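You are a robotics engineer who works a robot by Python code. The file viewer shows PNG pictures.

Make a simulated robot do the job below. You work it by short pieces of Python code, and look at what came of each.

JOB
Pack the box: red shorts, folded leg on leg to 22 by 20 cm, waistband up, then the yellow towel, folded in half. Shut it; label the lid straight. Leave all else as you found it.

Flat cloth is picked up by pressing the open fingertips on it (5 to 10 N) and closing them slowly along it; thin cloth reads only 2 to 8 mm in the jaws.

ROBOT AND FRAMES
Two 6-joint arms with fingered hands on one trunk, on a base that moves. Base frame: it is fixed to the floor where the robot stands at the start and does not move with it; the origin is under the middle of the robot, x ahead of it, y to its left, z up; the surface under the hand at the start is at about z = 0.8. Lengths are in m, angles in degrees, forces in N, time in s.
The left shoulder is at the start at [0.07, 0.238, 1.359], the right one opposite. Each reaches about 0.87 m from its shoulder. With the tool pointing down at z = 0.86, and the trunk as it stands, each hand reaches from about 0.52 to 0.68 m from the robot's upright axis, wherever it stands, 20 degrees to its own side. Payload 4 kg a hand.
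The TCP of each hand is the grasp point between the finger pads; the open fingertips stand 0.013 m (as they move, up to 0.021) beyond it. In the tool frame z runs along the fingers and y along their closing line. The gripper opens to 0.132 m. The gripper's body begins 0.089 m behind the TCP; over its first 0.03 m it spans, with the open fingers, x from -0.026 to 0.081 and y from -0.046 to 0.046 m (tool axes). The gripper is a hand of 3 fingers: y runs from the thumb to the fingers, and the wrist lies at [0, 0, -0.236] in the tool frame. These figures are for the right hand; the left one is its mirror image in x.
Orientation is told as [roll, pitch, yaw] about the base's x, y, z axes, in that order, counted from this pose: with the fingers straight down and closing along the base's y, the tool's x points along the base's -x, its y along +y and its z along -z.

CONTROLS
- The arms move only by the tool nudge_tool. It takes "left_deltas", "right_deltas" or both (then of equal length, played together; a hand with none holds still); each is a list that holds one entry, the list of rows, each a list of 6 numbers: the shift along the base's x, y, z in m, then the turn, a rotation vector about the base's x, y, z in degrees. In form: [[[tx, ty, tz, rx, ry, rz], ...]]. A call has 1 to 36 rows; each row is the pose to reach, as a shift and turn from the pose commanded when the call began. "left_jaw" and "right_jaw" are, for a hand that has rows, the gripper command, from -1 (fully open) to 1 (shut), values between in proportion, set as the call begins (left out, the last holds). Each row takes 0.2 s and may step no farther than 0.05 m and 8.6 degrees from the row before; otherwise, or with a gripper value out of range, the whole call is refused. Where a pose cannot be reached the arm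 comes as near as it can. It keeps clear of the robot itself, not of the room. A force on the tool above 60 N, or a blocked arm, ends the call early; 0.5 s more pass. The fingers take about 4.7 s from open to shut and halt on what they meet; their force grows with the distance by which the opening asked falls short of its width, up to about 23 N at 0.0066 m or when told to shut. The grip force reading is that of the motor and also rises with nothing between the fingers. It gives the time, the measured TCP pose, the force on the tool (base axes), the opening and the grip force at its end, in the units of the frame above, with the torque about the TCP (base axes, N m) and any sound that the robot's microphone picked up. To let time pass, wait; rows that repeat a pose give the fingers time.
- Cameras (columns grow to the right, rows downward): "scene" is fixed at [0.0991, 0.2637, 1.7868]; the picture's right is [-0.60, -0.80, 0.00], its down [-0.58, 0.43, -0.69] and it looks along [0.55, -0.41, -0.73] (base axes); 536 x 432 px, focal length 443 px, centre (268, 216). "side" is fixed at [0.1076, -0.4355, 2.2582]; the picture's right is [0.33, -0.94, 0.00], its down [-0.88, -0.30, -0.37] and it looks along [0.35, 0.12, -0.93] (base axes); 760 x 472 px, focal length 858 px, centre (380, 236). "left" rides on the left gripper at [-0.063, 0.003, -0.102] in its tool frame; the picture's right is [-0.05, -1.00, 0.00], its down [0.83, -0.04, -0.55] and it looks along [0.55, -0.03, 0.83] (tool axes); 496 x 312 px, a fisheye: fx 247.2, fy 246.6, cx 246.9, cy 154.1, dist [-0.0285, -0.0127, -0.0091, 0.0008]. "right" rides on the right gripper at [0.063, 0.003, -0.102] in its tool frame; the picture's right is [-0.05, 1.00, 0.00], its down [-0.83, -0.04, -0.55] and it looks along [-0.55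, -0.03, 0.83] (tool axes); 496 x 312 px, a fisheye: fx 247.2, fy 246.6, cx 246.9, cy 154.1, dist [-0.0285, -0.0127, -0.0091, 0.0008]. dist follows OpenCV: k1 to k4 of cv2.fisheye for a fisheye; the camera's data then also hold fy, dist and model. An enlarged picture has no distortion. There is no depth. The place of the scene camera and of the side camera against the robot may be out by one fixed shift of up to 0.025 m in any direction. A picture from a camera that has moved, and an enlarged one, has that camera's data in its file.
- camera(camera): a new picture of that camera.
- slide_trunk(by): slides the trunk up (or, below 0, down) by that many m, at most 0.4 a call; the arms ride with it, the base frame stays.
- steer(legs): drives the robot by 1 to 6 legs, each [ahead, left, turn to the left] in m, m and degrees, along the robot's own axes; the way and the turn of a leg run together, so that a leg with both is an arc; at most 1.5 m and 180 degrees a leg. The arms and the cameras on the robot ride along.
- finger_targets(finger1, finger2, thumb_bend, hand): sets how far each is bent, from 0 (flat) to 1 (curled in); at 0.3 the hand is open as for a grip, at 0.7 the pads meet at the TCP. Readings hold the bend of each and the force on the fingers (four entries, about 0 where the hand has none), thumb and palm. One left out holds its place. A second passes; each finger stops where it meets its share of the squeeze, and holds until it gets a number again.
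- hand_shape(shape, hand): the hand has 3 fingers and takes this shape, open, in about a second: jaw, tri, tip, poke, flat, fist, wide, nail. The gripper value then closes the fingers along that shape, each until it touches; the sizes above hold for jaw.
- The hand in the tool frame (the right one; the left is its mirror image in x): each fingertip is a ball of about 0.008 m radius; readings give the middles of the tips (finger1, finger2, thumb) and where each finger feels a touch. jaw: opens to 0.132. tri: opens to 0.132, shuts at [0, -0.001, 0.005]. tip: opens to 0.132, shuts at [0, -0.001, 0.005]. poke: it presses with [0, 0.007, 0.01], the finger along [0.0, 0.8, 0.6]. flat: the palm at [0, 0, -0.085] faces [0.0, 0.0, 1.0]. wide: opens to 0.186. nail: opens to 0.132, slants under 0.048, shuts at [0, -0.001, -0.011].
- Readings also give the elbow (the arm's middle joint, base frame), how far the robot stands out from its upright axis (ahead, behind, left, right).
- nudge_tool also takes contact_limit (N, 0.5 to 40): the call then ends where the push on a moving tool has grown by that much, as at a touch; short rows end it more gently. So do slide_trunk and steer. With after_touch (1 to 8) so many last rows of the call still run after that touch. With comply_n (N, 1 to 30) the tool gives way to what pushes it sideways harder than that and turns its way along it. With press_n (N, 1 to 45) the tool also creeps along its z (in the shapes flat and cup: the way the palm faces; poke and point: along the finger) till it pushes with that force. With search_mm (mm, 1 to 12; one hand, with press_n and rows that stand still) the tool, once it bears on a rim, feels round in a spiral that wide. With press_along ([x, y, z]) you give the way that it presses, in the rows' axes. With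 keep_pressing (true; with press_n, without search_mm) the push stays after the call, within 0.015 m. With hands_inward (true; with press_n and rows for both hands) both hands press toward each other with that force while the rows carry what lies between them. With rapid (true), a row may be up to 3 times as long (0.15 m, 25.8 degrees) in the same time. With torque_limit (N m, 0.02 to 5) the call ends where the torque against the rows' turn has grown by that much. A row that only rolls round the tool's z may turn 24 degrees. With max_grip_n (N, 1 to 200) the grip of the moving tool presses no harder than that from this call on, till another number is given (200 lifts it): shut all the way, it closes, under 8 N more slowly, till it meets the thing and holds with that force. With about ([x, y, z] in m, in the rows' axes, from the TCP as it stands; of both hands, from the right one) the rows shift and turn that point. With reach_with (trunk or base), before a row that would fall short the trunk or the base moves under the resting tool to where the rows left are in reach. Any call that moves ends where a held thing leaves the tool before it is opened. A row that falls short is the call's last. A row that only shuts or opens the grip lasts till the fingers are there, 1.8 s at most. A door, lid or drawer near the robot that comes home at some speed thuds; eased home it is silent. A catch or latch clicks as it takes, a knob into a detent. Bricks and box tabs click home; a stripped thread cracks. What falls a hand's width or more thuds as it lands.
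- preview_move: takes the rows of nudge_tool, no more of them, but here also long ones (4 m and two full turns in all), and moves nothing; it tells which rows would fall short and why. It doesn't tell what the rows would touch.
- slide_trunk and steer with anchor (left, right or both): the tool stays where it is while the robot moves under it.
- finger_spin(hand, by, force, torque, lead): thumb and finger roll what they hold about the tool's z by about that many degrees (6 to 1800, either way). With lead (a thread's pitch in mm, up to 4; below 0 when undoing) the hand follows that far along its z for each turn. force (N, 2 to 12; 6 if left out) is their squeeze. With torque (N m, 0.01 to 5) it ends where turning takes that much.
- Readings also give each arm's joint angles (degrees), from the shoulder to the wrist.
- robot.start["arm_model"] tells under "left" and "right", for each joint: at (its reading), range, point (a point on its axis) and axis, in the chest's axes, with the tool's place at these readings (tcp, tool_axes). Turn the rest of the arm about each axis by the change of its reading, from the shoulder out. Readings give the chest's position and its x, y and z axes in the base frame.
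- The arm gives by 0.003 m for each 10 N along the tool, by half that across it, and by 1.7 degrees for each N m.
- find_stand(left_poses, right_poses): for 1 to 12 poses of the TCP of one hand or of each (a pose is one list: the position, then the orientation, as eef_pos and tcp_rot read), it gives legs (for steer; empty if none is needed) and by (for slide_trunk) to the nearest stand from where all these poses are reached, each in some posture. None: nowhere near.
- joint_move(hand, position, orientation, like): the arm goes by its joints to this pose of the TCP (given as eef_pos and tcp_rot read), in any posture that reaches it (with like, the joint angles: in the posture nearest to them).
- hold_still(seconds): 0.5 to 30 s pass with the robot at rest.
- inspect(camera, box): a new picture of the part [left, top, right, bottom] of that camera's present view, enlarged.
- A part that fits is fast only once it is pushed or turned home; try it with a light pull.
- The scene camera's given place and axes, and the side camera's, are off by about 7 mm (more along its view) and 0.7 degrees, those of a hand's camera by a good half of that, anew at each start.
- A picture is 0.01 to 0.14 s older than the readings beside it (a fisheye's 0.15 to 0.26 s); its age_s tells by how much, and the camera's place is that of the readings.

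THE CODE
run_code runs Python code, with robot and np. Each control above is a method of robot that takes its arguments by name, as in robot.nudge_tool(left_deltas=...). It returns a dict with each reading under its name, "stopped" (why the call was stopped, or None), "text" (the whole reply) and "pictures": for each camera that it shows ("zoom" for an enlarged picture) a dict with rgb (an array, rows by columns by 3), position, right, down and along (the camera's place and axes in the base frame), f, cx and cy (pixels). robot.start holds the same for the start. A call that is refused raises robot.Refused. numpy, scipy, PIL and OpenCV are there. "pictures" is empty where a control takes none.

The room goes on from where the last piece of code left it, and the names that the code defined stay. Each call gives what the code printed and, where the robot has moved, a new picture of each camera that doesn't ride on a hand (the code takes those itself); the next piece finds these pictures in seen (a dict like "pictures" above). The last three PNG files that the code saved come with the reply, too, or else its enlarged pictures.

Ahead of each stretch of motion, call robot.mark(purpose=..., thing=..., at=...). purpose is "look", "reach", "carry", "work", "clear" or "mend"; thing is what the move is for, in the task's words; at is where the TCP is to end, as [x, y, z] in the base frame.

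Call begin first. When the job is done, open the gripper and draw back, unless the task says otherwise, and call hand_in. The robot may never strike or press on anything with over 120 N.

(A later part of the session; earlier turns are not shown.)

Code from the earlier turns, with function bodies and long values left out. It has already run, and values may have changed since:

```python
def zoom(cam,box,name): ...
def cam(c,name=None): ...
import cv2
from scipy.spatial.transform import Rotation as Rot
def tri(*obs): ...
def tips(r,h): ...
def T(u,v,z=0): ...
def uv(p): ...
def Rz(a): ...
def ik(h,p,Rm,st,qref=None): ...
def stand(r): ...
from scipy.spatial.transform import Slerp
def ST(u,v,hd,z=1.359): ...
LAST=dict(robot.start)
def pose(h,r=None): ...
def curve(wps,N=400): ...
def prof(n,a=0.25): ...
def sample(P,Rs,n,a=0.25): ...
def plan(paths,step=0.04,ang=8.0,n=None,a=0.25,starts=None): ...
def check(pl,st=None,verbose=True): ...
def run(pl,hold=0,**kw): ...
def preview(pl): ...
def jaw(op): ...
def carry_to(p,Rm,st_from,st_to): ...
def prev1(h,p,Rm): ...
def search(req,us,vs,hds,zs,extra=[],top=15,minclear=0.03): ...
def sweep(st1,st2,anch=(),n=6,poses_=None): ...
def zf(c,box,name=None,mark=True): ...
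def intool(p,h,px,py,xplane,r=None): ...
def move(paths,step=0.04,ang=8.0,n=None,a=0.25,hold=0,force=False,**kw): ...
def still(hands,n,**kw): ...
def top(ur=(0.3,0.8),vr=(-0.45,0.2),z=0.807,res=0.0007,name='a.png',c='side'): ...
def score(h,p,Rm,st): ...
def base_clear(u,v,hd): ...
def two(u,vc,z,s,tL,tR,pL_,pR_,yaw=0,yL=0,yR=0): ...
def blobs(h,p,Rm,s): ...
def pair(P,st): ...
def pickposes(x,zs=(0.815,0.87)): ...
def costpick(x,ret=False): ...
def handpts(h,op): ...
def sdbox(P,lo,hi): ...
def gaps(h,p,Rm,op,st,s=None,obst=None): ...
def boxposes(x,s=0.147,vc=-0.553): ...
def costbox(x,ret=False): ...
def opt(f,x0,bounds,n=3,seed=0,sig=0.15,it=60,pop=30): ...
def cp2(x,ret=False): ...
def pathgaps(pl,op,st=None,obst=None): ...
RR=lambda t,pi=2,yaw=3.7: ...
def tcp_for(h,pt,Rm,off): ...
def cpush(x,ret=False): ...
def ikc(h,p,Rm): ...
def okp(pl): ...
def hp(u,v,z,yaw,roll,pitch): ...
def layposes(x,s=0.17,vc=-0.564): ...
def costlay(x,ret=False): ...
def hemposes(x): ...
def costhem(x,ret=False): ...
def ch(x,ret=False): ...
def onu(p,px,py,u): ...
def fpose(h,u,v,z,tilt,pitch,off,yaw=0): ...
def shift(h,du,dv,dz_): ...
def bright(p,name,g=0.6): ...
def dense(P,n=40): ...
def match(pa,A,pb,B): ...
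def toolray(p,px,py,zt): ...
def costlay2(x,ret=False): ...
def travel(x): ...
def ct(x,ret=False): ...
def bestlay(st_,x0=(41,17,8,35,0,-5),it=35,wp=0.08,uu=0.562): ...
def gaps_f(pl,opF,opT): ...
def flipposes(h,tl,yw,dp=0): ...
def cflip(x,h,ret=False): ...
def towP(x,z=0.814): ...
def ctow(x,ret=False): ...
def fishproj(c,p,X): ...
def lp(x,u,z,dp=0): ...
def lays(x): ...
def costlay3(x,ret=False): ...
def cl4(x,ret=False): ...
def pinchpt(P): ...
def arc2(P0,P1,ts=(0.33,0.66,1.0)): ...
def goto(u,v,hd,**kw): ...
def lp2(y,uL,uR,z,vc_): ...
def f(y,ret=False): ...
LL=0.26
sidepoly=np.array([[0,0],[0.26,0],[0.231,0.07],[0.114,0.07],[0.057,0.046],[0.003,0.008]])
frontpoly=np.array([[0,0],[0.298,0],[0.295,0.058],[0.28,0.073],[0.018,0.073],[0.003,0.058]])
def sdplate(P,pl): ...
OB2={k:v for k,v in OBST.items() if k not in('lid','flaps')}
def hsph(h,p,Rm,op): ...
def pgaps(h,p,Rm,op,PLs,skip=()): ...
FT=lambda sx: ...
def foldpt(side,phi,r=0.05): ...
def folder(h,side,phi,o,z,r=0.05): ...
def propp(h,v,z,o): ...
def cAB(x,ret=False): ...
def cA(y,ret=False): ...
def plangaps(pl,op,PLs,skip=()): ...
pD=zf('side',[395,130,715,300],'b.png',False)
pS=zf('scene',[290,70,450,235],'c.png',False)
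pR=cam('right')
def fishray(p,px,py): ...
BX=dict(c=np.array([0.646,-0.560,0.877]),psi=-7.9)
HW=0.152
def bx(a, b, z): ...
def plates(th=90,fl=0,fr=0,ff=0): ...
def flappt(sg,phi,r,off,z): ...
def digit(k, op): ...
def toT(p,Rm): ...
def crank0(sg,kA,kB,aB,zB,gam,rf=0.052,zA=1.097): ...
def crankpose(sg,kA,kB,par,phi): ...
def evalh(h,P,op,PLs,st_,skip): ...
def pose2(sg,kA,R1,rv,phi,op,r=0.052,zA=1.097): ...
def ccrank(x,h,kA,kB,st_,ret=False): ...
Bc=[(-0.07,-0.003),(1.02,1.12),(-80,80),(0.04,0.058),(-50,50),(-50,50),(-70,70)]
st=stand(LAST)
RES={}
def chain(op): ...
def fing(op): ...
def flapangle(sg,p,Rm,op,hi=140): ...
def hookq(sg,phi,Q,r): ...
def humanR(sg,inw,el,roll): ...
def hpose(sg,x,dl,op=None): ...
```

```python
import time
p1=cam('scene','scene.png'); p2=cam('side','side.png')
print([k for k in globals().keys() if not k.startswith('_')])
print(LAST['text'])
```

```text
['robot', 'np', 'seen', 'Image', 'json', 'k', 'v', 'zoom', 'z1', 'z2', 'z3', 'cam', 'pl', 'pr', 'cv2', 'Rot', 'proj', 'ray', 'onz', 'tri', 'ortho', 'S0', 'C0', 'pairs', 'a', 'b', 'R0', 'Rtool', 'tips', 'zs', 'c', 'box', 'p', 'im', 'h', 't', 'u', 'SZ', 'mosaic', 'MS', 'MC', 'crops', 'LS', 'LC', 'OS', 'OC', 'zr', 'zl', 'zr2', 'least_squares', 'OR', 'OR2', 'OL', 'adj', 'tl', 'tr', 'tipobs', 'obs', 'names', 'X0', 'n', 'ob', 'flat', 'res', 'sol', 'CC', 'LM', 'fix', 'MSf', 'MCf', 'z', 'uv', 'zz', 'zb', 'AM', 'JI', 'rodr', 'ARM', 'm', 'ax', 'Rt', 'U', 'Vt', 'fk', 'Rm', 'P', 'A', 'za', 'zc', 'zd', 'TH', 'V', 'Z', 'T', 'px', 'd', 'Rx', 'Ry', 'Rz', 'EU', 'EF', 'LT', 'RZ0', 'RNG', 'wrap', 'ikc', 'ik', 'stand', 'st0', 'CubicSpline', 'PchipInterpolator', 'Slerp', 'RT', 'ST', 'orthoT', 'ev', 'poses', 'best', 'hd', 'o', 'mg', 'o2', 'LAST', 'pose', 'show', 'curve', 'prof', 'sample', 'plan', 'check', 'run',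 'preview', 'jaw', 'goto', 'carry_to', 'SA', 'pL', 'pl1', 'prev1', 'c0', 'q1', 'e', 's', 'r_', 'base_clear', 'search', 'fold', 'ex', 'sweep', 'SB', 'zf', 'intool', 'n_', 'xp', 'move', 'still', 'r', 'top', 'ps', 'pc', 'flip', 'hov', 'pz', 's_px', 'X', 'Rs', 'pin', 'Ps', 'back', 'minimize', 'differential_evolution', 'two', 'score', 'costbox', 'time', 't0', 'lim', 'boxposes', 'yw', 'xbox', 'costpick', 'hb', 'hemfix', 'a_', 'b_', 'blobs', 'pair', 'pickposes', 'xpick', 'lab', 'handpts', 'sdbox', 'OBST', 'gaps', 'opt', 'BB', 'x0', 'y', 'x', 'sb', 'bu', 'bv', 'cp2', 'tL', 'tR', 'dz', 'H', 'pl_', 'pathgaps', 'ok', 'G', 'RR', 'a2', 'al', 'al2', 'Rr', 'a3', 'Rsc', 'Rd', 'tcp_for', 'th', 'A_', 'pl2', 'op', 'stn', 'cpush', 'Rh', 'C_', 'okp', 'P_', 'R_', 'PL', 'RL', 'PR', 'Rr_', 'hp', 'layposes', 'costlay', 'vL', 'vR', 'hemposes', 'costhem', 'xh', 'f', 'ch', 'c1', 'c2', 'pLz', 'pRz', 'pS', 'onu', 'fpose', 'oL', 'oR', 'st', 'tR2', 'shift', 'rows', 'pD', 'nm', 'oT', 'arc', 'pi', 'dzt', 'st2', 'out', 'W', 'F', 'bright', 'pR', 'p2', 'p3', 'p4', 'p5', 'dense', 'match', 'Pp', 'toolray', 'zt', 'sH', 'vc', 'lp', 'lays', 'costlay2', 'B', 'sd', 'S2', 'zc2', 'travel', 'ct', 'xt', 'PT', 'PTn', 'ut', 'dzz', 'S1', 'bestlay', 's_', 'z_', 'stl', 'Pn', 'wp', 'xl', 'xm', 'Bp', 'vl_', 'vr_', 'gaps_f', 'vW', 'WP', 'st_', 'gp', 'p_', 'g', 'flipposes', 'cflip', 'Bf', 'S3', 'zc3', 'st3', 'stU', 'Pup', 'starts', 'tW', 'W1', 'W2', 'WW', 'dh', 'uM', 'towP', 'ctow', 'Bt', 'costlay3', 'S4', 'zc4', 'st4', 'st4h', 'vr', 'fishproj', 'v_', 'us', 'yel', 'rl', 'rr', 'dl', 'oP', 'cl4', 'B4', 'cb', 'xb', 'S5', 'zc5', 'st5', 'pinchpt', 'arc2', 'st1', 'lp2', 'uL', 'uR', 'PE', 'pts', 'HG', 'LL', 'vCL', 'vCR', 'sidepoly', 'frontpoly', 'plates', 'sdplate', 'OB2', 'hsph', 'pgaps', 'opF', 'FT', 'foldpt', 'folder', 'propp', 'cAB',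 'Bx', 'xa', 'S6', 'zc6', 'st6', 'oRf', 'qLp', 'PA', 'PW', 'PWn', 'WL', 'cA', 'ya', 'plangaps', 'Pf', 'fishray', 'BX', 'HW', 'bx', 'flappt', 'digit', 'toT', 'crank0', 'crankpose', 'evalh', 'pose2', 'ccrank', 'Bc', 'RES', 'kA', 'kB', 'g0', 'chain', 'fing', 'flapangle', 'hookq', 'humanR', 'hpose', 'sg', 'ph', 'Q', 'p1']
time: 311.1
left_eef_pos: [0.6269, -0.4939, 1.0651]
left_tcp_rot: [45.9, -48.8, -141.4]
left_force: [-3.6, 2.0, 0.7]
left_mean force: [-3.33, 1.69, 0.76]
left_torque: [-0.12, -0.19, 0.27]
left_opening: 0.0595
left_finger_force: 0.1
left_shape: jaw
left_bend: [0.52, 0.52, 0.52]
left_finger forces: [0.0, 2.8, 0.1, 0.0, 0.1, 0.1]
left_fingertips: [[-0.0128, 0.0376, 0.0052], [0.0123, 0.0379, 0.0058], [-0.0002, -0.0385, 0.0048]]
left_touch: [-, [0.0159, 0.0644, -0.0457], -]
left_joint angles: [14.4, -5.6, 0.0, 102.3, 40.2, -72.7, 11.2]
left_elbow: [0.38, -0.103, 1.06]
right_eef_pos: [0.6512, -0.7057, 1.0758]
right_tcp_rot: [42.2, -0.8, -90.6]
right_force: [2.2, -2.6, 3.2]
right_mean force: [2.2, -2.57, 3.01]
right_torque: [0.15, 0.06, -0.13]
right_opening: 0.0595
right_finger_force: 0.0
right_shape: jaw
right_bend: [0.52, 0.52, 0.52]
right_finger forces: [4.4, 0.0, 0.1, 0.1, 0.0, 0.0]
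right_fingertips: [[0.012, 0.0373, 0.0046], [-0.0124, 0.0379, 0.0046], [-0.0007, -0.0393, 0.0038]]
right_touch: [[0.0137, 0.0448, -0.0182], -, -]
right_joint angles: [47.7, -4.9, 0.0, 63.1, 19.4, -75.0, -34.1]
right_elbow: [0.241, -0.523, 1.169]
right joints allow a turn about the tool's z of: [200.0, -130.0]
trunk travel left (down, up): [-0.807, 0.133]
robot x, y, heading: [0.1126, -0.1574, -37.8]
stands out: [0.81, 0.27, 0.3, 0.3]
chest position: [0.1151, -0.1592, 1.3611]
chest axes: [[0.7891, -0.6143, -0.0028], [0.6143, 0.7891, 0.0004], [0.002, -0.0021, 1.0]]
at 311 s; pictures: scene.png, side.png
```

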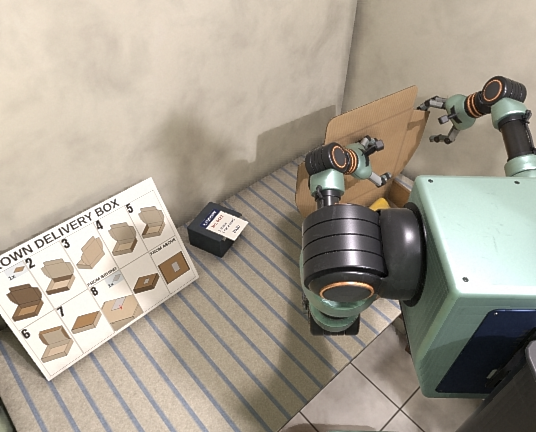

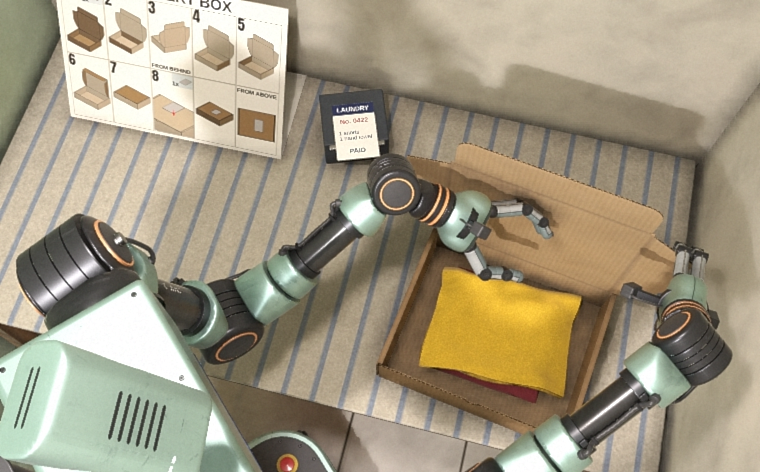

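```python
zoom('scene',[0,170,210,390],'sheet.png'); zoom('side',[40,0,300,165],'sheet2.png'); zoom('side',[360,130,720,460],'box.png')
import inspect as _i
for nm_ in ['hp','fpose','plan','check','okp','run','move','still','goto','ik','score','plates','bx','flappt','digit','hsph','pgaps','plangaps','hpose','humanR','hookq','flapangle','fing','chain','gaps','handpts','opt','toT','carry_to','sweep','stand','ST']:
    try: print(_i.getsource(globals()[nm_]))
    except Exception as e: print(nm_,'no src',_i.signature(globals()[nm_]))
```

```text
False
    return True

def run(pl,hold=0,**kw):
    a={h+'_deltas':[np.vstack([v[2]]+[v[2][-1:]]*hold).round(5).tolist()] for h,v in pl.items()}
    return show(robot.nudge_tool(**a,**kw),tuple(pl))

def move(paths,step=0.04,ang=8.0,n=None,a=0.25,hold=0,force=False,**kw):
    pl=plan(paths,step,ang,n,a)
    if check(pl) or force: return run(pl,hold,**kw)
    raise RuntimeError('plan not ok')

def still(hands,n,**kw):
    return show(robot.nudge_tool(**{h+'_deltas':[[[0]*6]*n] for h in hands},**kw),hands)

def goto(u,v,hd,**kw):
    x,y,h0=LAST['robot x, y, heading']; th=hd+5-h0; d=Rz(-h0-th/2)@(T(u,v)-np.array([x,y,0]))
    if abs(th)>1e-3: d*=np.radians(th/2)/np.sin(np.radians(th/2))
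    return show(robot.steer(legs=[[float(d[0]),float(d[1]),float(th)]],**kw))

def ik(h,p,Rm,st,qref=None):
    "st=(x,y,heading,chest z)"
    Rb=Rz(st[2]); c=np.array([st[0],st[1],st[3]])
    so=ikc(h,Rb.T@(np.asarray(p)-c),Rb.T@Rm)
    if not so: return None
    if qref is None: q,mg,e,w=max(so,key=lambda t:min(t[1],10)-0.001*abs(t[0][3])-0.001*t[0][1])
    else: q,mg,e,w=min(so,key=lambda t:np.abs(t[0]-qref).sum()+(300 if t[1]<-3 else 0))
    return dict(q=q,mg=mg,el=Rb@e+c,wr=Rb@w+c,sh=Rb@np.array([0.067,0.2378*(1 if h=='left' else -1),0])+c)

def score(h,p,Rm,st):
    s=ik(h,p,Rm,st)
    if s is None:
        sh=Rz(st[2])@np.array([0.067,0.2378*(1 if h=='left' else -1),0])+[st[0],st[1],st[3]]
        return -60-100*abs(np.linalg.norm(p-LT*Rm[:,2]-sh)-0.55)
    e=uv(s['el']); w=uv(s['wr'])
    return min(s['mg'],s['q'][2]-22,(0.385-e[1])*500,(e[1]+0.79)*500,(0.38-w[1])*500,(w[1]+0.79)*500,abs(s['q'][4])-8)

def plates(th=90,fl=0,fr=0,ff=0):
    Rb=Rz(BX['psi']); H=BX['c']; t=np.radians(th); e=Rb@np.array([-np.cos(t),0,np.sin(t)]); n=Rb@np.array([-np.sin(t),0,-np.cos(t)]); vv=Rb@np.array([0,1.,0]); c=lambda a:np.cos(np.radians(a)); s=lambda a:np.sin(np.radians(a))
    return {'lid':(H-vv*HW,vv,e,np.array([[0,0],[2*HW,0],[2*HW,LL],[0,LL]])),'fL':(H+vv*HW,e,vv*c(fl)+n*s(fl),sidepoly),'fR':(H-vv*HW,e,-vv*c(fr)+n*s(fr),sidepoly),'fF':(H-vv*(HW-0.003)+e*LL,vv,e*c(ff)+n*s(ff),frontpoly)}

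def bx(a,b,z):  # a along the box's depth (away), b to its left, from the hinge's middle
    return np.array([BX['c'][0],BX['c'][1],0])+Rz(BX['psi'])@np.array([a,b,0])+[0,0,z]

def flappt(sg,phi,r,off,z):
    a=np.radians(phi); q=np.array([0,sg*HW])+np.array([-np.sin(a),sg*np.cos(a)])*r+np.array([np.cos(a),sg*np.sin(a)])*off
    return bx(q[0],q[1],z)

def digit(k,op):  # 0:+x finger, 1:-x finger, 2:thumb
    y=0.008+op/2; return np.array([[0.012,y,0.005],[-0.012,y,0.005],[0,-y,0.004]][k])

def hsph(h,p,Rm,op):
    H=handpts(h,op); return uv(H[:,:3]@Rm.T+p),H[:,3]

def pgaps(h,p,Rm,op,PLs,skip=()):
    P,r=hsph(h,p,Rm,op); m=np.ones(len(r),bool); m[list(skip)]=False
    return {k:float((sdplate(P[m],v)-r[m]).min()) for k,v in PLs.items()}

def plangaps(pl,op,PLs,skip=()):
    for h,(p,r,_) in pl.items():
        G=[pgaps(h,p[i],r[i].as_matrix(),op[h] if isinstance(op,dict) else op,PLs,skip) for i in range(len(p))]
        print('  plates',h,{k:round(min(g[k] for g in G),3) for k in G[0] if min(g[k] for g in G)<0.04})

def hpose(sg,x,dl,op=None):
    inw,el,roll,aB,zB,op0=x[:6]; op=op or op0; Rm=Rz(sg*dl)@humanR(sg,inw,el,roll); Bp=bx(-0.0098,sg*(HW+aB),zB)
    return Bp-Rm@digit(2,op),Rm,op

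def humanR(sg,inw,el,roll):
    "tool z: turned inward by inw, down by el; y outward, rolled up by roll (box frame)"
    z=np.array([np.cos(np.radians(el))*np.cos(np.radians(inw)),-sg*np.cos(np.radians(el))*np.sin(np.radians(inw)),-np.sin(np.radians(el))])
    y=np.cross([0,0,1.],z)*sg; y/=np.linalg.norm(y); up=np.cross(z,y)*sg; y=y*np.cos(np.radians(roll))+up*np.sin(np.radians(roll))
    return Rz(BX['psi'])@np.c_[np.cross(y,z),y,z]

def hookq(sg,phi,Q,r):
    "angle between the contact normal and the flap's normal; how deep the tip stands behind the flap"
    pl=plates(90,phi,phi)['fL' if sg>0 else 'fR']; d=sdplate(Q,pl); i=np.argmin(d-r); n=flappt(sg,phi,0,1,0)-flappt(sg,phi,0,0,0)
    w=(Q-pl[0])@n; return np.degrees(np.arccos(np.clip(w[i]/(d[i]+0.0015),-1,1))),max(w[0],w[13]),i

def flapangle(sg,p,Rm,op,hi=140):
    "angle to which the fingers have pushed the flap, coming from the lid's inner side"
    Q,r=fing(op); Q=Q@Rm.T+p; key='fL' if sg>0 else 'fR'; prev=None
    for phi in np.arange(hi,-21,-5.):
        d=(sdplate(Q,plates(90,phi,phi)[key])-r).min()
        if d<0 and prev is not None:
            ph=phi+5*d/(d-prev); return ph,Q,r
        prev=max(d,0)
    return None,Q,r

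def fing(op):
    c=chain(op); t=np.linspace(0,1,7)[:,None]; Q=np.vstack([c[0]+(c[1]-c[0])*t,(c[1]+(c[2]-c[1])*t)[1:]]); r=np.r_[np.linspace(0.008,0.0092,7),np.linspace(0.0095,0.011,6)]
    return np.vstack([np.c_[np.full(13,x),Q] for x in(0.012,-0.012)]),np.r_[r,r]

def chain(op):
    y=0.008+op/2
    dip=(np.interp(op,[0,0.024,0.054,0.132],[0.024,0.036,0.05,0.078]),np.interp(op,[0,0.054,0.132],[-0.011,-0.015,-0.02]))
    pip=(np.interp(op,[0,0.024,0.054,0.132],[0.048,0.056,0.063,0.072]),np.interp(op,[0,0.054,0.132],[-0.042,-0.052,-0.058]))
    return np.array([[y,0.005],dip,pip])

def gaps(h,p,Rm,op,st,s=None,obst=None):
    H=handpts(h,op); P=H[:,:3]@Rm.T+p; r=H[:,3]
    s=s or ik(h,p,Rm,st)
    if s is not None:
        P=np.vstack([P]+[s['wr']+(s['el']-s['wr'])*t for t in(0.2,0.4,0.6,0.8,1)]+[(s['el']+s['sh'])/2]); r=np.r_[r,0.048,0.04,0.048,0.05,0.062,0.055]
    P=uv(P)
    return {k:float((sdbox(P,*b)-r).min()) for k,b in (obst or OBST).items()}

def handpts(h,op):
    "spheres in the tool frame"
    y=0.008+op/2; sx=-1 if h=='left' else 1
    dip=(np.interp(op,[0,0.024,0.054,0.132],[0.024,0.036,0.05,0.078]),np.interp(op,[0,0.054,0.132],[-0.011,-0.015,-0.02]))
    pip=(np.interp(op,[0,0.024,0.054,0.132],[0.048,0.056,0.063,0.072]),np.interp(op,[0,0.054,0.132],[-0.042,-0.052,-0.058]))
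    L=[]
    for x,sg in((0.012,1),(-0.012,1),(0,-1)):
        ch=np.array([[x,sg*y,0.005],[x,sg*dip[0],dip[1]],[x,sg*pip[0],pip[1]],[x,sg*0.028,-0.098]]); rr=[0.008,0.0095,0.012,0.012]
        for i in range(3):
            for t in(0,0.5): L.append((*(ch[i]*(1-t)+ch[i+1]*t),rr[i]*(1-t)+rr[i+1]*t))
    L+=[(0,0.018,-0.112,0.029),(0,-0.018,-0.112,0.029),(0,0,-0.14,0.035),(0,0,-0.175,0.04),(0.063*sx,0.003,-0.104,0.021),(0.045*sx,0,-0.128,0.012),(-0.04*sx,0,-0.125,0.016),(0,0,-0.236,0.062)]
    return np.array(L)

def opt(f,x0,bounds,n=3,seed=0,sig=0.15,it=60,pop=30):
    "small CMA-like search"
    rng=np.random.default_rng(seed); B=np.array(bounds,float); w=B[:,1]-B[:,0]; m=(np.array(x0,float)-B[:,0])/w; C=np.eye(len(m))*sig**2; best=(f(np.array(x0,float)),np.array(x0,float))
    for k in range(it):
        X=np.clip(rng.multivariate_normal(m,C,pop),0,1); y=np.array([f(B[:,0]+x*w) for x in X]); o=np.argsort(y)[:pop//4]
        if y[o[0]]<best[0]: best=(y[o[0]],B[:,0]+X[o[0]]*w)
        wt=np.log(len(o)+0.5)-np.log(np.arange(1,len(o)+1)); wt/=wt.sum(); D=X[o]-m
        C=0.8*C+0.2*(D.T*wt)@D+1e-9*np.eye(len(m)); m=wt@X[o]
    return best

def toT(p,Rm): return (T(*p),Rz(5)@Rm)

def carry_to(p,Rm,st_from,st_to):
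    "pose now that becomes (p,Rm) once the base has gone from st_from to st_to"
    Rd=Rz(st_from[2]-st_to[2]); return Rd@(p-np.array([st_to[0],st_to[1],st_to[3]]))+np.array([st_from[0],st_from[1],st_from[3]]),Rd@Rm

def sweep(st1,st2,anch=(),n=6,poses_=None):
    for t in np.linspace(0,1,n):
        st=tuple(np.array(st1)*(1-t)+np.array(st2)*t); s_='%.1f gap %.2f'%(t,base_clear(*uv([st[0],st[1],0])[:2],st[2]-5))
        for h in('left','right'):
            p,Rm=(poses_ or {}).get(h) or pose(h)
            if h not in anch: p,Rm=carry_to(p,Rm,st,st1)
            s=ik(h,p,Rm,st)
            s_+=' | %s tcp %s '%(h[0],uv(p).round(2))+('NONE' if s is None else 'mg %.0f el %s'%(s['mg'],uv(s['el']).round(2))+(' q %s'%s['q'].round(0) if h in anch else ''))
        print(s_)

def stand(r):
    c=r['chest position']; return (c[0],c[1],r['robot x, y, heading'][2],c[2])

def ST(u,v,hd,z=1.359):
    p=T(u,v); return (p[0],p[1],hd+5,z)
at 311 s; pictures: sheet.png, sheet2.png, box.png
```

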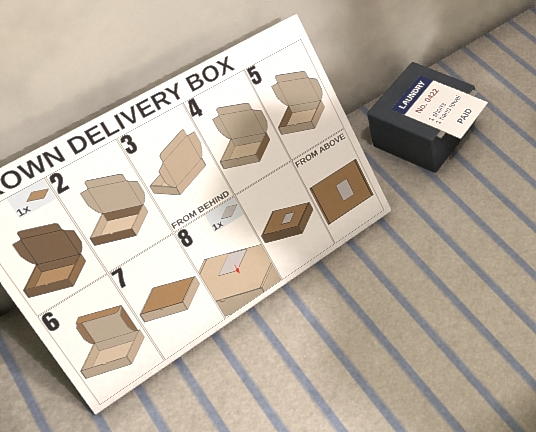

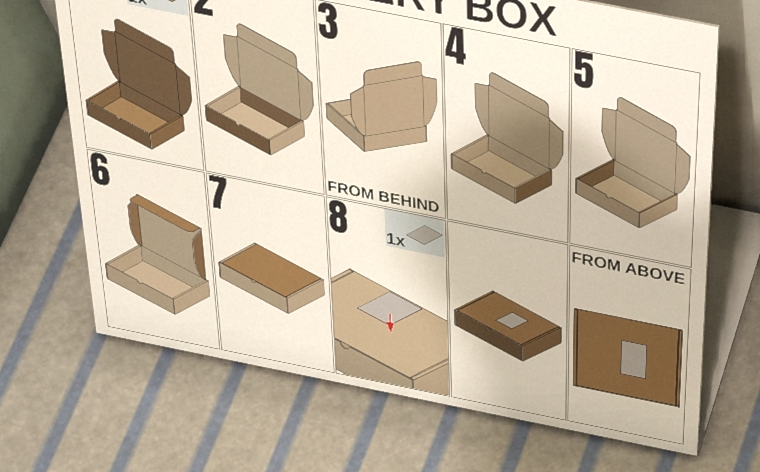

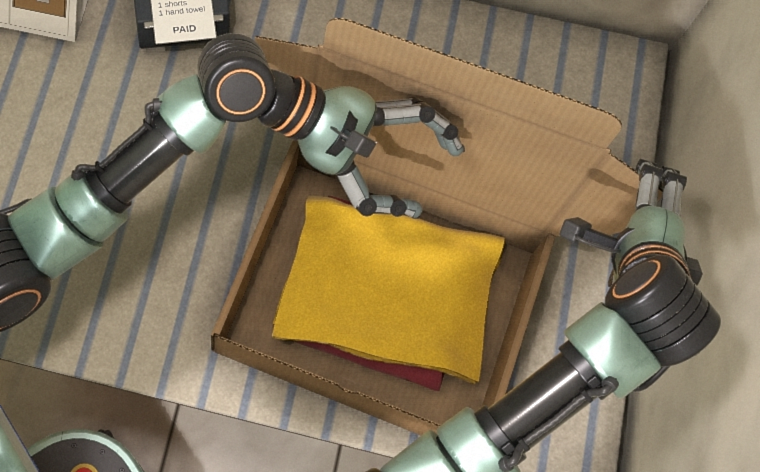

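```python
def fingd(op,n=14):
    c=chain(op); t=np.linspace(0,1,n)[:,None]; Q=np.vstack([c[0]+(c[1]-c[0])*t,(c[1]+(c[2]-c[1])*t)[1:]]); r=np.r_[np.linspace(0.008,0.0092,n),np.linspace(0.0093,0.011,n-1)]
    m=len(r); return np.vstack([np.c_[np.full(m,x),Q] for x in(0.012,-0.012)]),np.r_[r,r]
def tobox(P): return (np.atleast_2d(P)-[BX['c'][0],BX['c'][1],0])@Rz(BX['psi'])
def flapphi(sg,p,Rm,op):
    "table-frame pose -> flap angle, slant of the contact normal from lateral (+: forward), contact z, lever, index"
    Q,r=fingd(op); B=tobox(Q@Rm.T+p); x=sg*B[:,1]-HW; y=-B[:,0]; rho=np.hypot(x,y); al=np.arctan2(y,x); R=r+0.0015
    s=B[:,2]-BX['c'][2]; L=np.interp(s,[0.003,0.057,0.114,0.231,0.26],[0.008,0.046,0.07,0.07,0.0])
    face=rho<=np.hypot(L,R); edge=~face&(rho<L+R)
    ph=np.where(face,al+np.arcsin(np.clip(R/rho,0,1)),np.where(edge,al+np.arccos(np.clip((L*L+rho*rho-R*R)/(2*np.maximum(L,1e-4)*rho),-1,1)),-9-(rho-L-R)*100))
    i=int(np.argmax(ph)); f=ph[i]
    lev=np.sqrt(max(rho[i]**2-R[i]**2,0)) if face[i] else L[i]
    n=np.array([lev*np.cos(f)-x[i],lev*np.sin(f)-y[i]])
    return dict(phi=np.degrees(f),sig=np.degrees(np.arctan2(n[1],-n[0])),z=B[i,2],lev=lev,i=i%27,face=bool(face[i]),q=Q[i],tipback=float(max(-y[0],-y[27])))
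stN=stand(LAST)
def envgap(h,p,Rm,op,st,s=None):
    g=gaps(h,*toT(p,Rm),op,st,s,OB2); return min(g.values())
def lidgap(h,sg,p,Rm,op,phi,thumb=False):
    P,r=hsph(h,*toT(p,Rm),op); PLs=plates(90,phi,phi); key='fL' if sg>0 else 'fR'
    body=np.arange(len(r)); nf=np.array([i for i in body if i not in(0,1,2,3,6,7,8,9)]); nt=np.array([i for i in body if i!=12]) if thumb else body
    nft=np.array([i for i in nf if not(thumb and i==12)])
    return min((sdplate(P[nt],PLs['lid'])-r[nt]).min(),(sdplate(P[nft],PLs[key])-r[nft]).min(),(sdplate(P,PLs['fF'])-r).min())
def SAB(h,x,st,ret=False):
    sg=1 if h=='left' else -1; iA,eA,rA,op,bT,zT,iB,eB,rB=x[:9]; Tp=bx(-0.0098,sg*(HW+bT),zT); c=0; out=[]
    RA,RB=humanR(sg,iA,eA,rA),humanR(sg,iB,eB,rB)
    for Rm,tg in((RA,-3),(RB,32)):
        p=Tp-Rm@digit(2,op); f=flapphi(sg,p,Rm,op); sc=score(h,*toT(p,Rm),st); g=envgap(h,p,Rm,op,st); lg=lidgap(h,sg,p,Rm,op,max(tg,0),True)
        c+=abs(f['phi']-tg)*0.5+max(0,8-sc)+max(0,0.015-g)*1000+max(0,0.003-lg)*2000+max(0,abs(f['z']-1.05)-0.04)*1000+max(0,0.06-f['lev'])*500
        if tg<0: c+=max(0,0.015-f['tipback'])*1000+max(0,35-f['sig'])*0.3
        else: c+=max(0,f['sig']-25)*0.3+max(0,5-f['i'])
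        out.append((p,Rm,f,sc,g,lg))
    c+=np.degrees(Rot.from_matrix(RB@RA.T).magnitude())*0.05
    return out if ret else c
bnd=[(-20,70),(5,80),(-60,60),(0.06,0.132),(-0.09,-0.008),(0.97,1.12),(-40,70),(5,80),(-60,60)]
t0=time.time(); RS={}
for h in('right','left'):
    for sd,x0 in enumerate(([18,25,0,0.085,-0.03,1.06,-10,25,0],[35,50,-15,0.12,-0.05,1.08,20,50,0])):
        y,x=opt(lambda x:SAB(h,x,stN),x0,bnd,seed=sd,sig=0.12,it=35,pop=24); RS[h,sd]=x
        print(h,round(y,1),x.round(3),'%.0fs'%(time.time()-t0))
        for p,Rm,f,sc,g,lg in SAB(h,x,stN,True): print('    ',p.round(3),{k:np.round(v,3) for k,v in f.items() if k!='q'},'sc %.0f env %.3f lid %.3f'%(sc,g,lg))
```

```text
right 1.7 [ 19.058  14.793  -4.815   0.092  -0.035   1.073  13.718  22.614 -30.762] 2s
Traceback (most recent call last):
  File "code193", line 40, in <module>
    for p,Rm,f,sc,g,lg in SAB(h,x,stN,True): print('    ',p.round(3),{k:np.round(v,3) for k,v in f.items() if k!='q'},'sc %.0f env %.3f lid %.3f'%(sc,g,lg))
                                                                        ~~~~~~~~^^^^^
numpy._core._exceptions._UFuncOutputCastingError: Cannot cast ufunc 'multiply' output from dtype('float64') to dtype('bool') with casting rule 'same_kind'
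at 311 s; pictures: none, as the robot has not moved
```

```python
def fs(f): return 'phi %.0f sig %.0f z %.3f lev %.3f i %d face %d back %.3f'%(f['phi'],f['sig'],f['z'],f['lev'],f['i'],f['face'],f['tipback'])
t0=time.time(); RS={}
for h in('right','left'):
    for sd,x0 in enumerate(([18,25,0,0.085,-0.03,1.06,-10,25,0],[35,50,-15,0.12,-0.05,1.08,20,50,0],[30,35,0,0.12,-0.05,1.06,20,35,-20])):
        y,x=opt(lambda x:SAB(h,x,stN),x0,bnd,seed=sd,sig=0.12,it=50,pop=30); RS[h,sd]=x
        print(h,round(y,1),x.round(3),'%.0fs'%(time.time()-t0))
        for p,Rm,f,sc,g,lg in SAB(h,x,stN,True): print('    ',p.round(3),fs(f),'sc %.0f env %.3f lid %.3f'%(sc,g,lg))
```

```text
right 1.5 [ 21.065  22.464   0.181   0.091  -0.038   1.051   3.352  27.118 -15.074] 4s
     [ 0.629 -0.724  1.053] phi -3 sig 42 z 1.048 lev 0.070 i 12 face 0 back 0.034 sc 8 env 0.017 lid 0.010
     [ 0.607 -0.722  1.041] phi 32 sig 21 z 1.021 lev 0.070 i 8 face 0 back -0.010 sc 16 env 0.056 lid 0.008
right 1.4 [ 18.722  14.167  -3.977   0.094  -0.037   1.075   5.501  15.288 -23.883] 9s
     [ 0.626 -0.728  1.072] phi -3 sig 42 z 1.058 lev 0.070 i 8 face 0 back 0.028 sc 10 env 0.020 lid 0.010
     [ 0.609 -0.723  1.054] phi 32 sig 24 z 1.023 lev 0.070 i 11 face 0 back -0.008 sc 16 env 0.054 lid 0.009
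right 1.2 [ 21.431  25.217 -11.005   0.11   -0.049   1.085  14.493  21.968 -29.952] 13s
     [ 0.628 -0.723  1.075] phi -3 sig 39 z 1.057 lev 0.070 i 8 face 0 back 0.032 sc 9 env 0.018 lid 0.010
     [ 0.613 -0.716  1.057] phi 32 sig 7 z 1.024 lev 0.070 i 15 face 0 back 0.001 sc 21 env 0.049 lid 0.009
left 3.8 [ 44.86   23.704 -37.101   0.081  -0.013   1.105  36.982  21.497 -55.823] 17s
     [ 0.677 -0.385  1.079] phi -3 sig 62 z 1.044 lev 0.070 i 11 face 0 back 0.037 sc 19 env 0.164 lid 0.008
     [ 0.662 -0.388  1.069] phi 32 sig 33 z 1.025 lev 0.070 i 17 face 0 back 0.008 sc 13 env 0.140 lid 0.007
left 1.3 [ 42.517  39.347 -39.068   0.128  -0.047   1.111  39.193  28.494 -53.914] 22s
     [ 0.673 -0.395  1.078] phi -3 sig 53 z 1.036 lev 0.070 i 3 face 0 back 0.033 sc 20 env 0.159 lid 0.007
     [ 0.66  -0.403  1.061] phi 31 sig 25 z 1.017 lev 0.070 i 17 face 0 back 0.010 sc 10 env 0.120 lid 0.007
left 1.6 [ 44.037  22.743 -44.445   0.117  -0.029   1.112  37.966  24.486 -58.229] 27s
     [ 0.677 -0.39   1.071] phi -3 sig 56 z 1.022 lev 0.070 i 10 face 0 back 0.039 sc 20 env 0.143 lid 0.008
     [ 0.66  -0.393  1.062] phi 32 sig 27 z 1.011 lev 0.070 i 15 face 0 back 0.005 sc 12 env 0.122 lid 0.008
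at 311 s; pictures: none, as the robot has not moved
```

```python
def slerpR(Ra,Rb,t): return Slerp([0,1],Rot.from_matrix([Ra,Rb]))([t])[0].as_matrix()
def solve_phi(sg,p,Rm,op,tg,d):
    "slide the hand along d till the flap stands at tg"
    lo,hi=-0.03,0.04
    for _ in range(18):
        m=(lo+hi)/2
        if flapphi(sg,p+d*m,Rm,op)['phi']<tg: lo=m
        else: hi=m
    return p+d*(lo+hi)/2
def arcS(h,x,RD,phis,st,verbose=True,rend=0.052):
    sg=1 if h=='left' else -1; op=x[3]; (pA,RA,*_),(pB,RB,fB,*_)=SAB(h,x,st,True); RD=RB if RD is None else humanR(sg,*RD)
    out=[]; p,Rm,f=pB,RB,fB; ph=fB['phi']
    for tg in np.arange(35,max(phis)+0.1,2.5):
        Rn=slerpR(RB,RD,np.clip((tg-45)/65,0,1)); c=p+Rm@f['q']
        c2=c+flappt(sg,tg,f['lev'],0.01,0)-flappt(sg,ph,f['lev'],0.01,0); p=c2-Rn@f['q']; Rm=Rn
        p=solve_phi(sg,p,Rm,op,tg,flappt(sg,tg,0,-1,0)-flappt(sg,tg,0,0,0)); f=flapphi(sg,p,Rm,op); ph=tg
        if tg in phis:
            out.append((p.copy(),Rm))
            if verbose:
                s=ik(h,*toT(p,Rm),st); print('   ',p.round(3),fs(f),'sc %.0f env %.3f lid %.3f'%(score(h,*toT(p,Rm),st),envgap(h,p,Rm,op,st),lidgap(h,sg,p,Rm,op,tg)),s['q'].round(0) if s else None)
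    return out
PH=[40,50,60,70,80,90,100,110,120]
for h,sd,RD in(('right',1,None),('right',2,None),('left',1,None),('left',1,(55,30,-54)),('left',2,(55,25,-58))):
    print(h,sd,RD); arcS(h,RS[h,sd],RD,PH,stN)
```

```text
right 1 None
    [ 0.6   -0.716  1.054] phi 40 sig 26 z 1.022 lev 0.070 i 10 face 0 back -0.017 sc 15 env 0.061 lid 0.009 [ 29.  -3.  70.  55. -46.  54.]
    [ 0.591 -0.707  1.054] phi 50 sig 26 z 1.022 lev 0.070 i 9 face 0 back -0.027 sc 14 env 0.070 lid 0.019 [ 26.  -4.  74.  54. -47.  55.]
    [ 0.584 -0.697  1.054] phi 60 sig 26 z 1.022 lev 0.070 i 8 face 0 back -0.036 sc 12 env 0.080 lid 0.028 [ 24.  -4.  78.  52. -48.  56.]
    [ 0.579 -0.686  1.054] phi 70 sig 20 z 1.021 lev 0.056 i 0 face 1 back -0.042 sc 10 env 0.091 lid 0.032 [ 22.  -5.  81.  51. -48.  57.]
    [ 0.576 -0.677  1.054] phi 80 sig 10 z 1.021 lev 0.056 i 0 face 1 back -0.047 sc 7 env 0.100 lid 0.035 [ 20.  -6.  83.  49. -49.  58.]
    [ 0.574 -0.667  1.054] phi 90 sig -0 z 1.021 lev 0.056 i 0 face 1 back -0.049 sc 4 env 0.110 lid 0.038 [ 19.  -7.  85.  48. -49.  59.]
    [ 0.575 -0.657  1.054] phi 100 sig -10 z 1.021 lev 0.056 i 0 face 1 back -0.050 sc 1 env 0.120 lid 0.041 [ 18.  -8.  86.  47. -49.  59.]
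    [ 0.577 -0.647  1.054] phi 110 sig -20 z 1.021 lev 0.056 i 0 face 1 back -0.049 sc -2 env 0.123 lid 0.040 [ 17. -10.  87.  45. -49.  59.]
    [ 0.581 -0.638  1.054] phi 120 sig -30 z 1.021 lev 0.056 i 0 face 1 back -0.047 sc -5 env 0.127 lid 0.037 [ 16. -11.  88.  44. -49.  59.]
right 2 None
    [ 0.604 -0.71   1.057] phi 40 sig 11 z 1.023 lev 0.070 i 14 face 0 back -0.009 sc 21 env 0.056 lid 0.009 [ 36.  -2.  65.  54. -58.  59.]
    [ 0.595 -0.7    1.057] phi 50 sig 25 z 1.021 lev 0.070 i 12 face 0 back -0.019 sc 21 env 0.066 lid 0.020 [ 33.  -2.  69.  53. -59.  61.]
    [ 0.588 -0.69   1.057] phi 60 sig 25 z 1.021 lev 0.070 i 11 face 0 back -0.028 sc 18 env 0.076 lid 0.023 [ 30.  -3.  73.  52. -60.  62.]
    [ 0.583 -0.681  1.057] phi 70 sig 20 z 1.016 lev 0.051 i 0 face 1 back -0.034 sc 16 env 0.085 lid 0.026 [ 28.  -3.  76.  51. -60.  63.]
    [ 0.58  -0.672  1.057] phi 80 sig 10 z 1.016 lev 0.051 i 0 face 1 back -0.038 sc 14 env 0.093 lid 0.029 [ 27.  -4.  79.  49. -61.  64.]
    [ 0.579 -0.664  1.057] phi 90 sig -0 z 1.016 lev 0.051 i 0 face 1 back -0.040 sc 12 env 0.102 lid 0.033 [ 26.  -5.  81.  48. -61.  65.]
    [ 0.579 -0.655  1.057] phi 100 sig -10 z 1.016 lev 0.051 i 0 face 1 back -0.041 sc 9 env 0.111 lid 0.033 [ 25.  -6.  82.  47. -61.  65.]
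    [ 0.581 -0.646  1.057] phi 110 sig -20 z 1.016 lev 0.051 i 0 face 1 back -0.041 sc 6 env 0.120 lid 0.031 [ 24.  -7.  83.  46. -61.  65.]
    [ 0.584 -0.637  1.057] phi 120 sig -30 z 1.016 lev 0.051 i 0 face 1 back -0.038 sc 3 env 0.129 lid 0.029 [ 23.  -8.  84.  44. -61.  65.]
left 1 None
    [ 0.65  -0.407  1.061] phi 40 sig 29 z 1.015 lev 0.070 i 16 face 0 back 0.000 sc 3 env 0.119 lid 0.009 [ -5.  -8. 125.   0. -59. 134.]
    [ 0.639 -0.413  1.061] phi 50 sig 40 z 1.002 lev 0.043 i 0 face 1 back -0.009 sc -6 env 0.118 lid 0.016 [ -6. -13. 126.  -1. -59. 131.]
    [ 0.633 -0.417  1.061] phi 60 sig 30 z 1.002 lev 0.043 i 0 face 1 back -0.015 sc -11 env 0.117 lid 0.019 [ -6. -16. 126.  -3. -58. 129.]
    [ 0.627 -0.423  1.061] phi 70 sig 20 z 1.002 lev 0.043 i 0 face 1 back -0.020 sc -17 env 0.116 lid 0.023 [ -7. -18. 126.  -4. -58. 127.]
    [ 0.623 -0.429  1.061] phi 80 sig 10 z 1.002 lev 0.043 i 0 face 1 back -0.024 sc -22 env 0.115 lid 0.024 [ -7. -21. 125.  -5. -57. 125.]
    [ 0.619 -0.436  1.061] phi 90 sig 0 z 1.002 lev 0.043 i 0 face 1 back -0.026 sc -27 env 0.115 lid 0.023 [ -7. -23. 125.  -6. -57. 123.]
    [ 0.617 -0.443  1.061] phi 100 sig -10 z 1.002 lev 0.044 i 0 face 1 back -0.027 sc -31 env 0.115 lid 0.020 [ -6. -25. 124.  -7. -56. 122.]
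    [ 0.616 -0.451  1.061] phi 110 sig -20 z 1.002 lev 0.044 i 0 face 1 back -0.027 sc -33 env 0.115 lid 0.018 [ -6. -27. 123.  -8. -55. 122.]
    [ 0.617 -0.459  1.061] phi 120 sig -30 z 1.002 lev 0.044 i 0 face 1 back -0.025 sc -35 env 0.115 lid 0.016 [ -5. -28. 121.  -9. -55. 122.]
left 1 (55, 30, -54)
    [ 0.65  -0.407  1.061] phi 40 sig 29 z 1.015 lev 0.070 i 16 face 0 back 0.000 sc 3 env 0.119 lid 0.009 [ -5.  -8. 125.   0. -59. 134.]
    [ 0.638 -0.413  1.061] phi 50 sig 40 z 1.002 lev 0.043 i 0 face 1 back -0.009 sc -3 env 0.118 lid 0.016 [ -6. -11. 126.   0. -59. 131.]
    [ 0.63  -0.417  1.061] phi 60 sig 30 z 1.002 lev 0.043 i 0 face 1 back -0.015 sc -3 env 0.117 lid 0.021 [ -6. -12. 126.   3. -60. 128.]
    [ 0.623 -0.422  1.061] phi 70 sig 20 z 1.002 lev 0.043 i 0 face 1 back -0.019 sc -3 env 0.116 lid 0.023 [ -6. -12. 126.   5. -61. 126.]
    [ 0.617 -0.428  1.061] phi 80 sig 10 z 1.002 lev 0.043 i 0 face 1 back -0.022 sc -3 env 0.115 lid 0.024 [ -6. -12. 126.   7. -62. 124.]
    [ 0.612 -0.435  1.061] phi 90 sig 0 z 1.002 lev 0.044 i 0 face 1 back -0.024 sc -3 env 0.115 lid 0.020 [ -5. -11. 126.   9. -63. 122.]
    [ 0.608 -0.442  1.061] phi 100 sig -10 z 1.002 lev 0.044 i 0 face 1 back -0.025 sc -2 env 0.115 lid 0.017 [ -4. -11. 125.  11. -64. 120.]
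    [ 0.606 -0.448  1.061] phi 110 sig -20 z 1.014 lev 0.023 i 0 face 1 back -0.025 sc 0 env 0.115 lid 0.015 [ -3. -10. 124.  14. -66. 119.]
    [ 0.605 -0.452  1.061] phi 120 sig -30 z 1.014 lev 0.023 i 0 face 1 back -0.025 sc -2 env 0.115 lid 0.015 [ -2. -11. 123.  13. -66. 118.]
left 2 (55, 25, -58)
    [ 0.65  -0.396  1.062] phi 40 sig 33 z 1.009 lev 0.070 i 14 face 0 back -0.003 sc 6 env 0.121 lid 0.008 [ -9.  -7. 126.   1. -52. 139.]
    [ 0.639 -0.401  1.062] phi 50 sig 40 z 1.003 lev 0.046 i 0 face 1 back -0.012 sc 0 env 0.119 lid 0.020 [-10. -10. 127.   2. -52. 136.]
    [ 0.631 -0.406  1.062] phi 60 sig 30 z 1.003 lev 0.047 i 0 face 1 back -0.018 sc 1 env 0.118 lid 0.026 [-10. -10. 127.   5. -53. 133.]
    [ 0.624 -0.412  1.062] phi 70 sig 20 z 1.003 lev 0.047 i 0 face 1 back -0.022 sc 1 env 0.117 lid 0.030 [-10.  -9. 127.   8. -54. 130.]
    [ 0.617 -0.418  1.062] phi 80 sig 10 z 1.003 lev 0.047 i 0 face 1 back -0.026 sc 2 env 0.116 lid 0.028 [ -9.  -9. 127.  10. -55. 128.]
    [ 0.612 -0.426  1.062] phi 90 sig 0 z 1.003 lev 0.047 i 0 face 1 back -0.028 sc 3 env 0.116 lid 0.024 [ -9.  -9. 126.  13. -56. 126.]
    [ 0.609 -0.433  1.062] phi 100 sig -10 z 1.003 lev 0.047 i 0 face 1 back -0.028 sc 4 env 0.116 lid 0.020 [ -8.  -8. 126.  16. -57. 124.]
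    [ 0.607 -0.441  1.062] phi 110 sig -20 z 1.003 lev 0.047 i 0 face 1 back -0.028 sc 6 env 0.116 lid 0.018 [ -6.  -7. 124.  19. -58. 122.]
    [ 0.606 -0.446  1.062] phi 120 sig -30 z 1.014 lev 0.026 i 0 face 1 back -0.027 sc 4 env 0.116 lid 0.018 [ -6.  -8. 124.  18. -58. 122.]
at 311 s; pictures: none, as the robot has not moved
```

```python
def solve_phi(sg,p,Rm,op,tg,d):
    for _ in range(4):
        f=flapphi(sg,p,Rm,op)
        if f['phi']<-100: p=p+d*0.004; continue
        e=np.radians(tg-f['phi'])*f['lev']*(1 if f['face'] else max(0.3,np.cos(np.radians(90-f['phi']-f['sig']))))
        p=p+d*np.clip(e,-0.01,0.01)
        if abs(e)<2e-4: break
    return p
def fullS(h,x,st,ret=False,end=110):
    sg=1 if h=='left' else -1; op=x[3]; o=SAB(h,x,st,True); c=SAB(h,x,st); (pA,RA,fA,*_),(pB,RB,fB,*_)=o
    RC,RD=humanR(sg,*x[9:12]),humanR(sg,*x[12:15]); sl=Slerp([32,68,110,140],Rot.from_matrix([RB,RC,RD,RD]))
    c+=0.06*np.degrees(Rot.from_matrix(RC@RB.T).magnitude()+Rot.from_matrix(RD@RC.T).magnitude())
    p,Rm,f=pB,RB,fB; ph=32; out=[(pA,RA,fA,-3),(pB,RB,fB,32)]
    if f['phi']<0: return out if ret else c+200
    for tg in np.r_[41,50,59,68,78,88,99,110,120][:9 if end>110 else 8]:
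        Rn=sl([tg])[0].as_matrix(); cc=p+Rm@f['q']+flappt(sg,tg,f['lev'],0.01,0)-flappt(sg,ph,f['lev'],0.01,0); Rm=Rn
        p=solve_phi(sg,cc-Rn@f['q'],Rm,op,tg,flappt(sg,tg,0,-1,0)-flappt(sg,tg,0,0,0)); f=flapphi(sg,p,Rm,op); ph=tg
        if f['phi']<0: return out if ret else c+200
        c+=max(0,f['sig']-25)*0.25+max(0,0.045-f['lev'])*300+max(0,f['lev']-0.058)*300*f['face']+max(0,1.008-f['z'])*500+(0 if f['face'] else max(0,5-f['i']))*0.5
        if tg in(50,68,88,110): c+=max(0,6-score(h,*toT(p,Rm),st))*0.7+max(0,0.015-envgap(h,p,Rm,op,st))*1000+max(0,0.004-lidgap(h,sg,p,Rm,op,tg))*1000
        out.append((p.copy(),Rm,f,tg))
    return out if ret else c
bndF=bnd+[(-40,80),(5,80),(-90,60)]*2; bndF[2]=(-80,60); bndF[8]=(-90,60)
def showS(h,x,st):
    sg=1 if h=='left' else -1
    for p,Rm,f,tg in fullS(h,x,st,True,120):
        s=ik(h,*toT(p,Rm),st); print('   ',p.round(3),fs(f),'sc %.0f env %.3f lid %.3f'%(score(h,*toT(p,Rm),st),envgap(h,p,Rm,x[3],st),lidgap(h,sg,p,Rm,x[3],max(tg,0),tg<35)),s['q'].round(0) if s else None)
t0=time.time(); RF={}
xL=np.r_[RS['left',2],45,25,-58,55,25,-58]; xR=np.r_[RS['right',2],15,22,-30,20,22,-30]
for nm_,st_ in(('z1.45',ST(0.101,-0.1686,-42.8,1.45)),):
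    for h,x0 in(('left',xL),('right',xR)):
        y,x=opt(lambda x:fullS(h,x,st_),x0,bndF,seed=0,sig=0.05,it=45,pop=28); RF[nm_,h]=x
        print(nm_,h,round(y,1),x.round(3),'%.0fs'%(time.time()-t0)); showS(h,x,st_)
```

```text
z1.45 left 9.0 [ 56.731  27.156 -49.939   0.113  -0.031   1.115  34.886  25.392 -54.233  46.632  22.552 -60.083  51.639  22.839 -62.709] 20s
    [ 0.679 -0.397  1.073] phi -3 sig 58 z 1.029 lev 0.070 i 15 face 0 back 0.045 sc 35 env 0.142 lid 0.006 [ -5.  15. 109.  38. -43. 116.]
    [ 0.659 -0.393  1.07 ] phi 32 sig 24 z 1.022 lev 0.070 i 15 face 0 back 0.005 sc 8 env 0.133 lid 0.008 [-11.  -6. 114.  -2. -38. 140.]
    [ 0.647 -0.397  1.071] phi 41 sig 29 z 1.021 lev 0.070 i 14 face 0 back -0.005 sc 7 env 0.132 lid 0.013 [-13.  -6. 115.   2. -37. 137.]
    [ 0.637 -0.4    1.072] phi 50 sig 40 z 1.015 lev 0.047 i 0 face 1 back -0.013 sc 9 env 0.131 lid 0.024 [-14.  -6. 116.   7. -37. 133.]
    [ 0.63  -0.402  1.073] phi 59 sig 31 z 1.015 lev 0.047 i 0 face 1 back -0.018 sc 11 env 0.130 lid 0.028 [-14.  -4. 116.  12. -37. 131.]
    [ 0.624 -0.406  1.074] phi 68 sig 22 z 1.015 lev 0.047 i 0 face 1 back -0.022 sc 13 env 0.129 lid 0.033 [-15.  -3. 116.  18. -36. 128.]
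    [ 0.619 -0.412  1.074] phi 78 sig 12 z 1.015 lev 0.047 i 0 face 1 back -0.026 sc 11 env 0.128 lid 0.030 [-14.  -4. 116.  19. -37. 126.]
    [ 0.615 -0.419  1.074] phi 88 sig 2 z 1.015 lev 0.047 i 0 face 1 back -0.028 sc 10 env 0.128 lid 0.026 [-14.  -5. 115.  20. -38. 125.]
    [ 0.613 -0.428  1.074] phi 99 sig -9 z 1.015 lev 0.047 i 0 face 1 back -0.029 sc 8 env 0.128 lid 0.022 [-13.  -6. 114.  21. -39. 123.]
    [ 0.612 -0.437  1.075] phi 110 sig -20 z 1.015 lev 0.048 i 0 face 1 back -0.029 sc 7 env 0.128 lid 0.019 [-11.  -6. 113.  22. -39. 122.]
    [ 0.613 -0.444  1.075] phi 120 sig -30 z 1.025 lev 0.026 i 0 face 1 back -0.027 sc 5 env 0.128 lid 0.018 [-11.  -7. 112.  22. -40. 122.]
z1.45 right 2.0 [ 17.349  29.174  -4.494   0.107  -0.047   1.092  11.423  20.379 -27.797   9.89   19.708 -28.379  14.131  18.204 -28.506] 39s
    [ 0.626 -0.724  1.09 ] phi -3 sig 36 z 1.078 lev 0.070 i 6 face 0 back 0.029 sc 16 env 0.033 lid 0.009 [ 47.  -2.  39.  55. -54.  23.]
    [ 0.612 -0.718  1.066] phi 32 sig 7 z 1.034 lev 0.070 i 14 face 0 back -0.002 sc 21 env 0.053 lid 0.009 [ 37.  -2.  47.  66. -46.  40.]
    [ 0.602 -0.71   1.067] phi 41 sig 21 z 1.032 lev 0.070 i 12 face 0 back -0.013 sc 21 env 0.061 lid 0.009 [ 33.  -2.  53.  64. -46.  43.]
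    [ 0.594 -0.702  1.067] phi 50 sig 23 z 1.032 lev 0.070 i 11 face 0 back -0.022 sc 18 env 0.069 lid 0.018 [ 30.  -3.  58.  62. -47.  45.]
    [ 0.588 -0.693  1.067] phi 59 sig 24 z 1.031 lev 0.070 i 10 face 0 back -0.030 sc 16 env 0.079 lid 0.025 [ 27.  -3.  62.  60. -47.  47.]
    [ 0.583 -0.684  1.067] phi 68 sig 22 z 1.028 lev 0.053 i 0 face 1 back -0.036 sc 13 env 0.089 lid 0.027 [ 25.  -4.  66.  58. -47.  49.]
    [ 0.579 -0.675  1.067] phi 78 sig 12 z 1.028 lev 0.053 i 0 face 1 back -0.041 sc 13 env 0.096 lid 0.030 [ 24.  -4.  68.  59. -48.  49.]
    [ 0.576 -0.666  1.067] phi 88 sig 2 z 1.028 lev 0.053 i 0 face 1 back -0.043 sc 12 env 0.105 lid 0.034 [ 22.  -4.  69.  59. -49.  48.]
    [ 0.575 -0.655  1.067] phi 99 sig -9 z 1.028 lev 0.053 i 0 face 1 back -0.045 sc 10 env 0.114 lid 0.036 [ 21.  -5.  70.  59. -50.  47.]
    [ 0.576 -0.645  1.068] phi 110 sig -20 z 1.028 lev 0.053 i 0 face 1 back -0.044 sc 9 env 0.122 lid 0.034 [ 21.  -5.  71.  60. -51.  47.]
    [ 0.58  -0.636  1.068] phi 120 sig -30 z 1.028 lev 0.053 i 0 face 1 back -0.042 sc 6 env 0.130 lid 0.032 [ 20.  -6.  71.  58. -50.  47.]
at 311 s; pictures: none, as the robot has not moved
```

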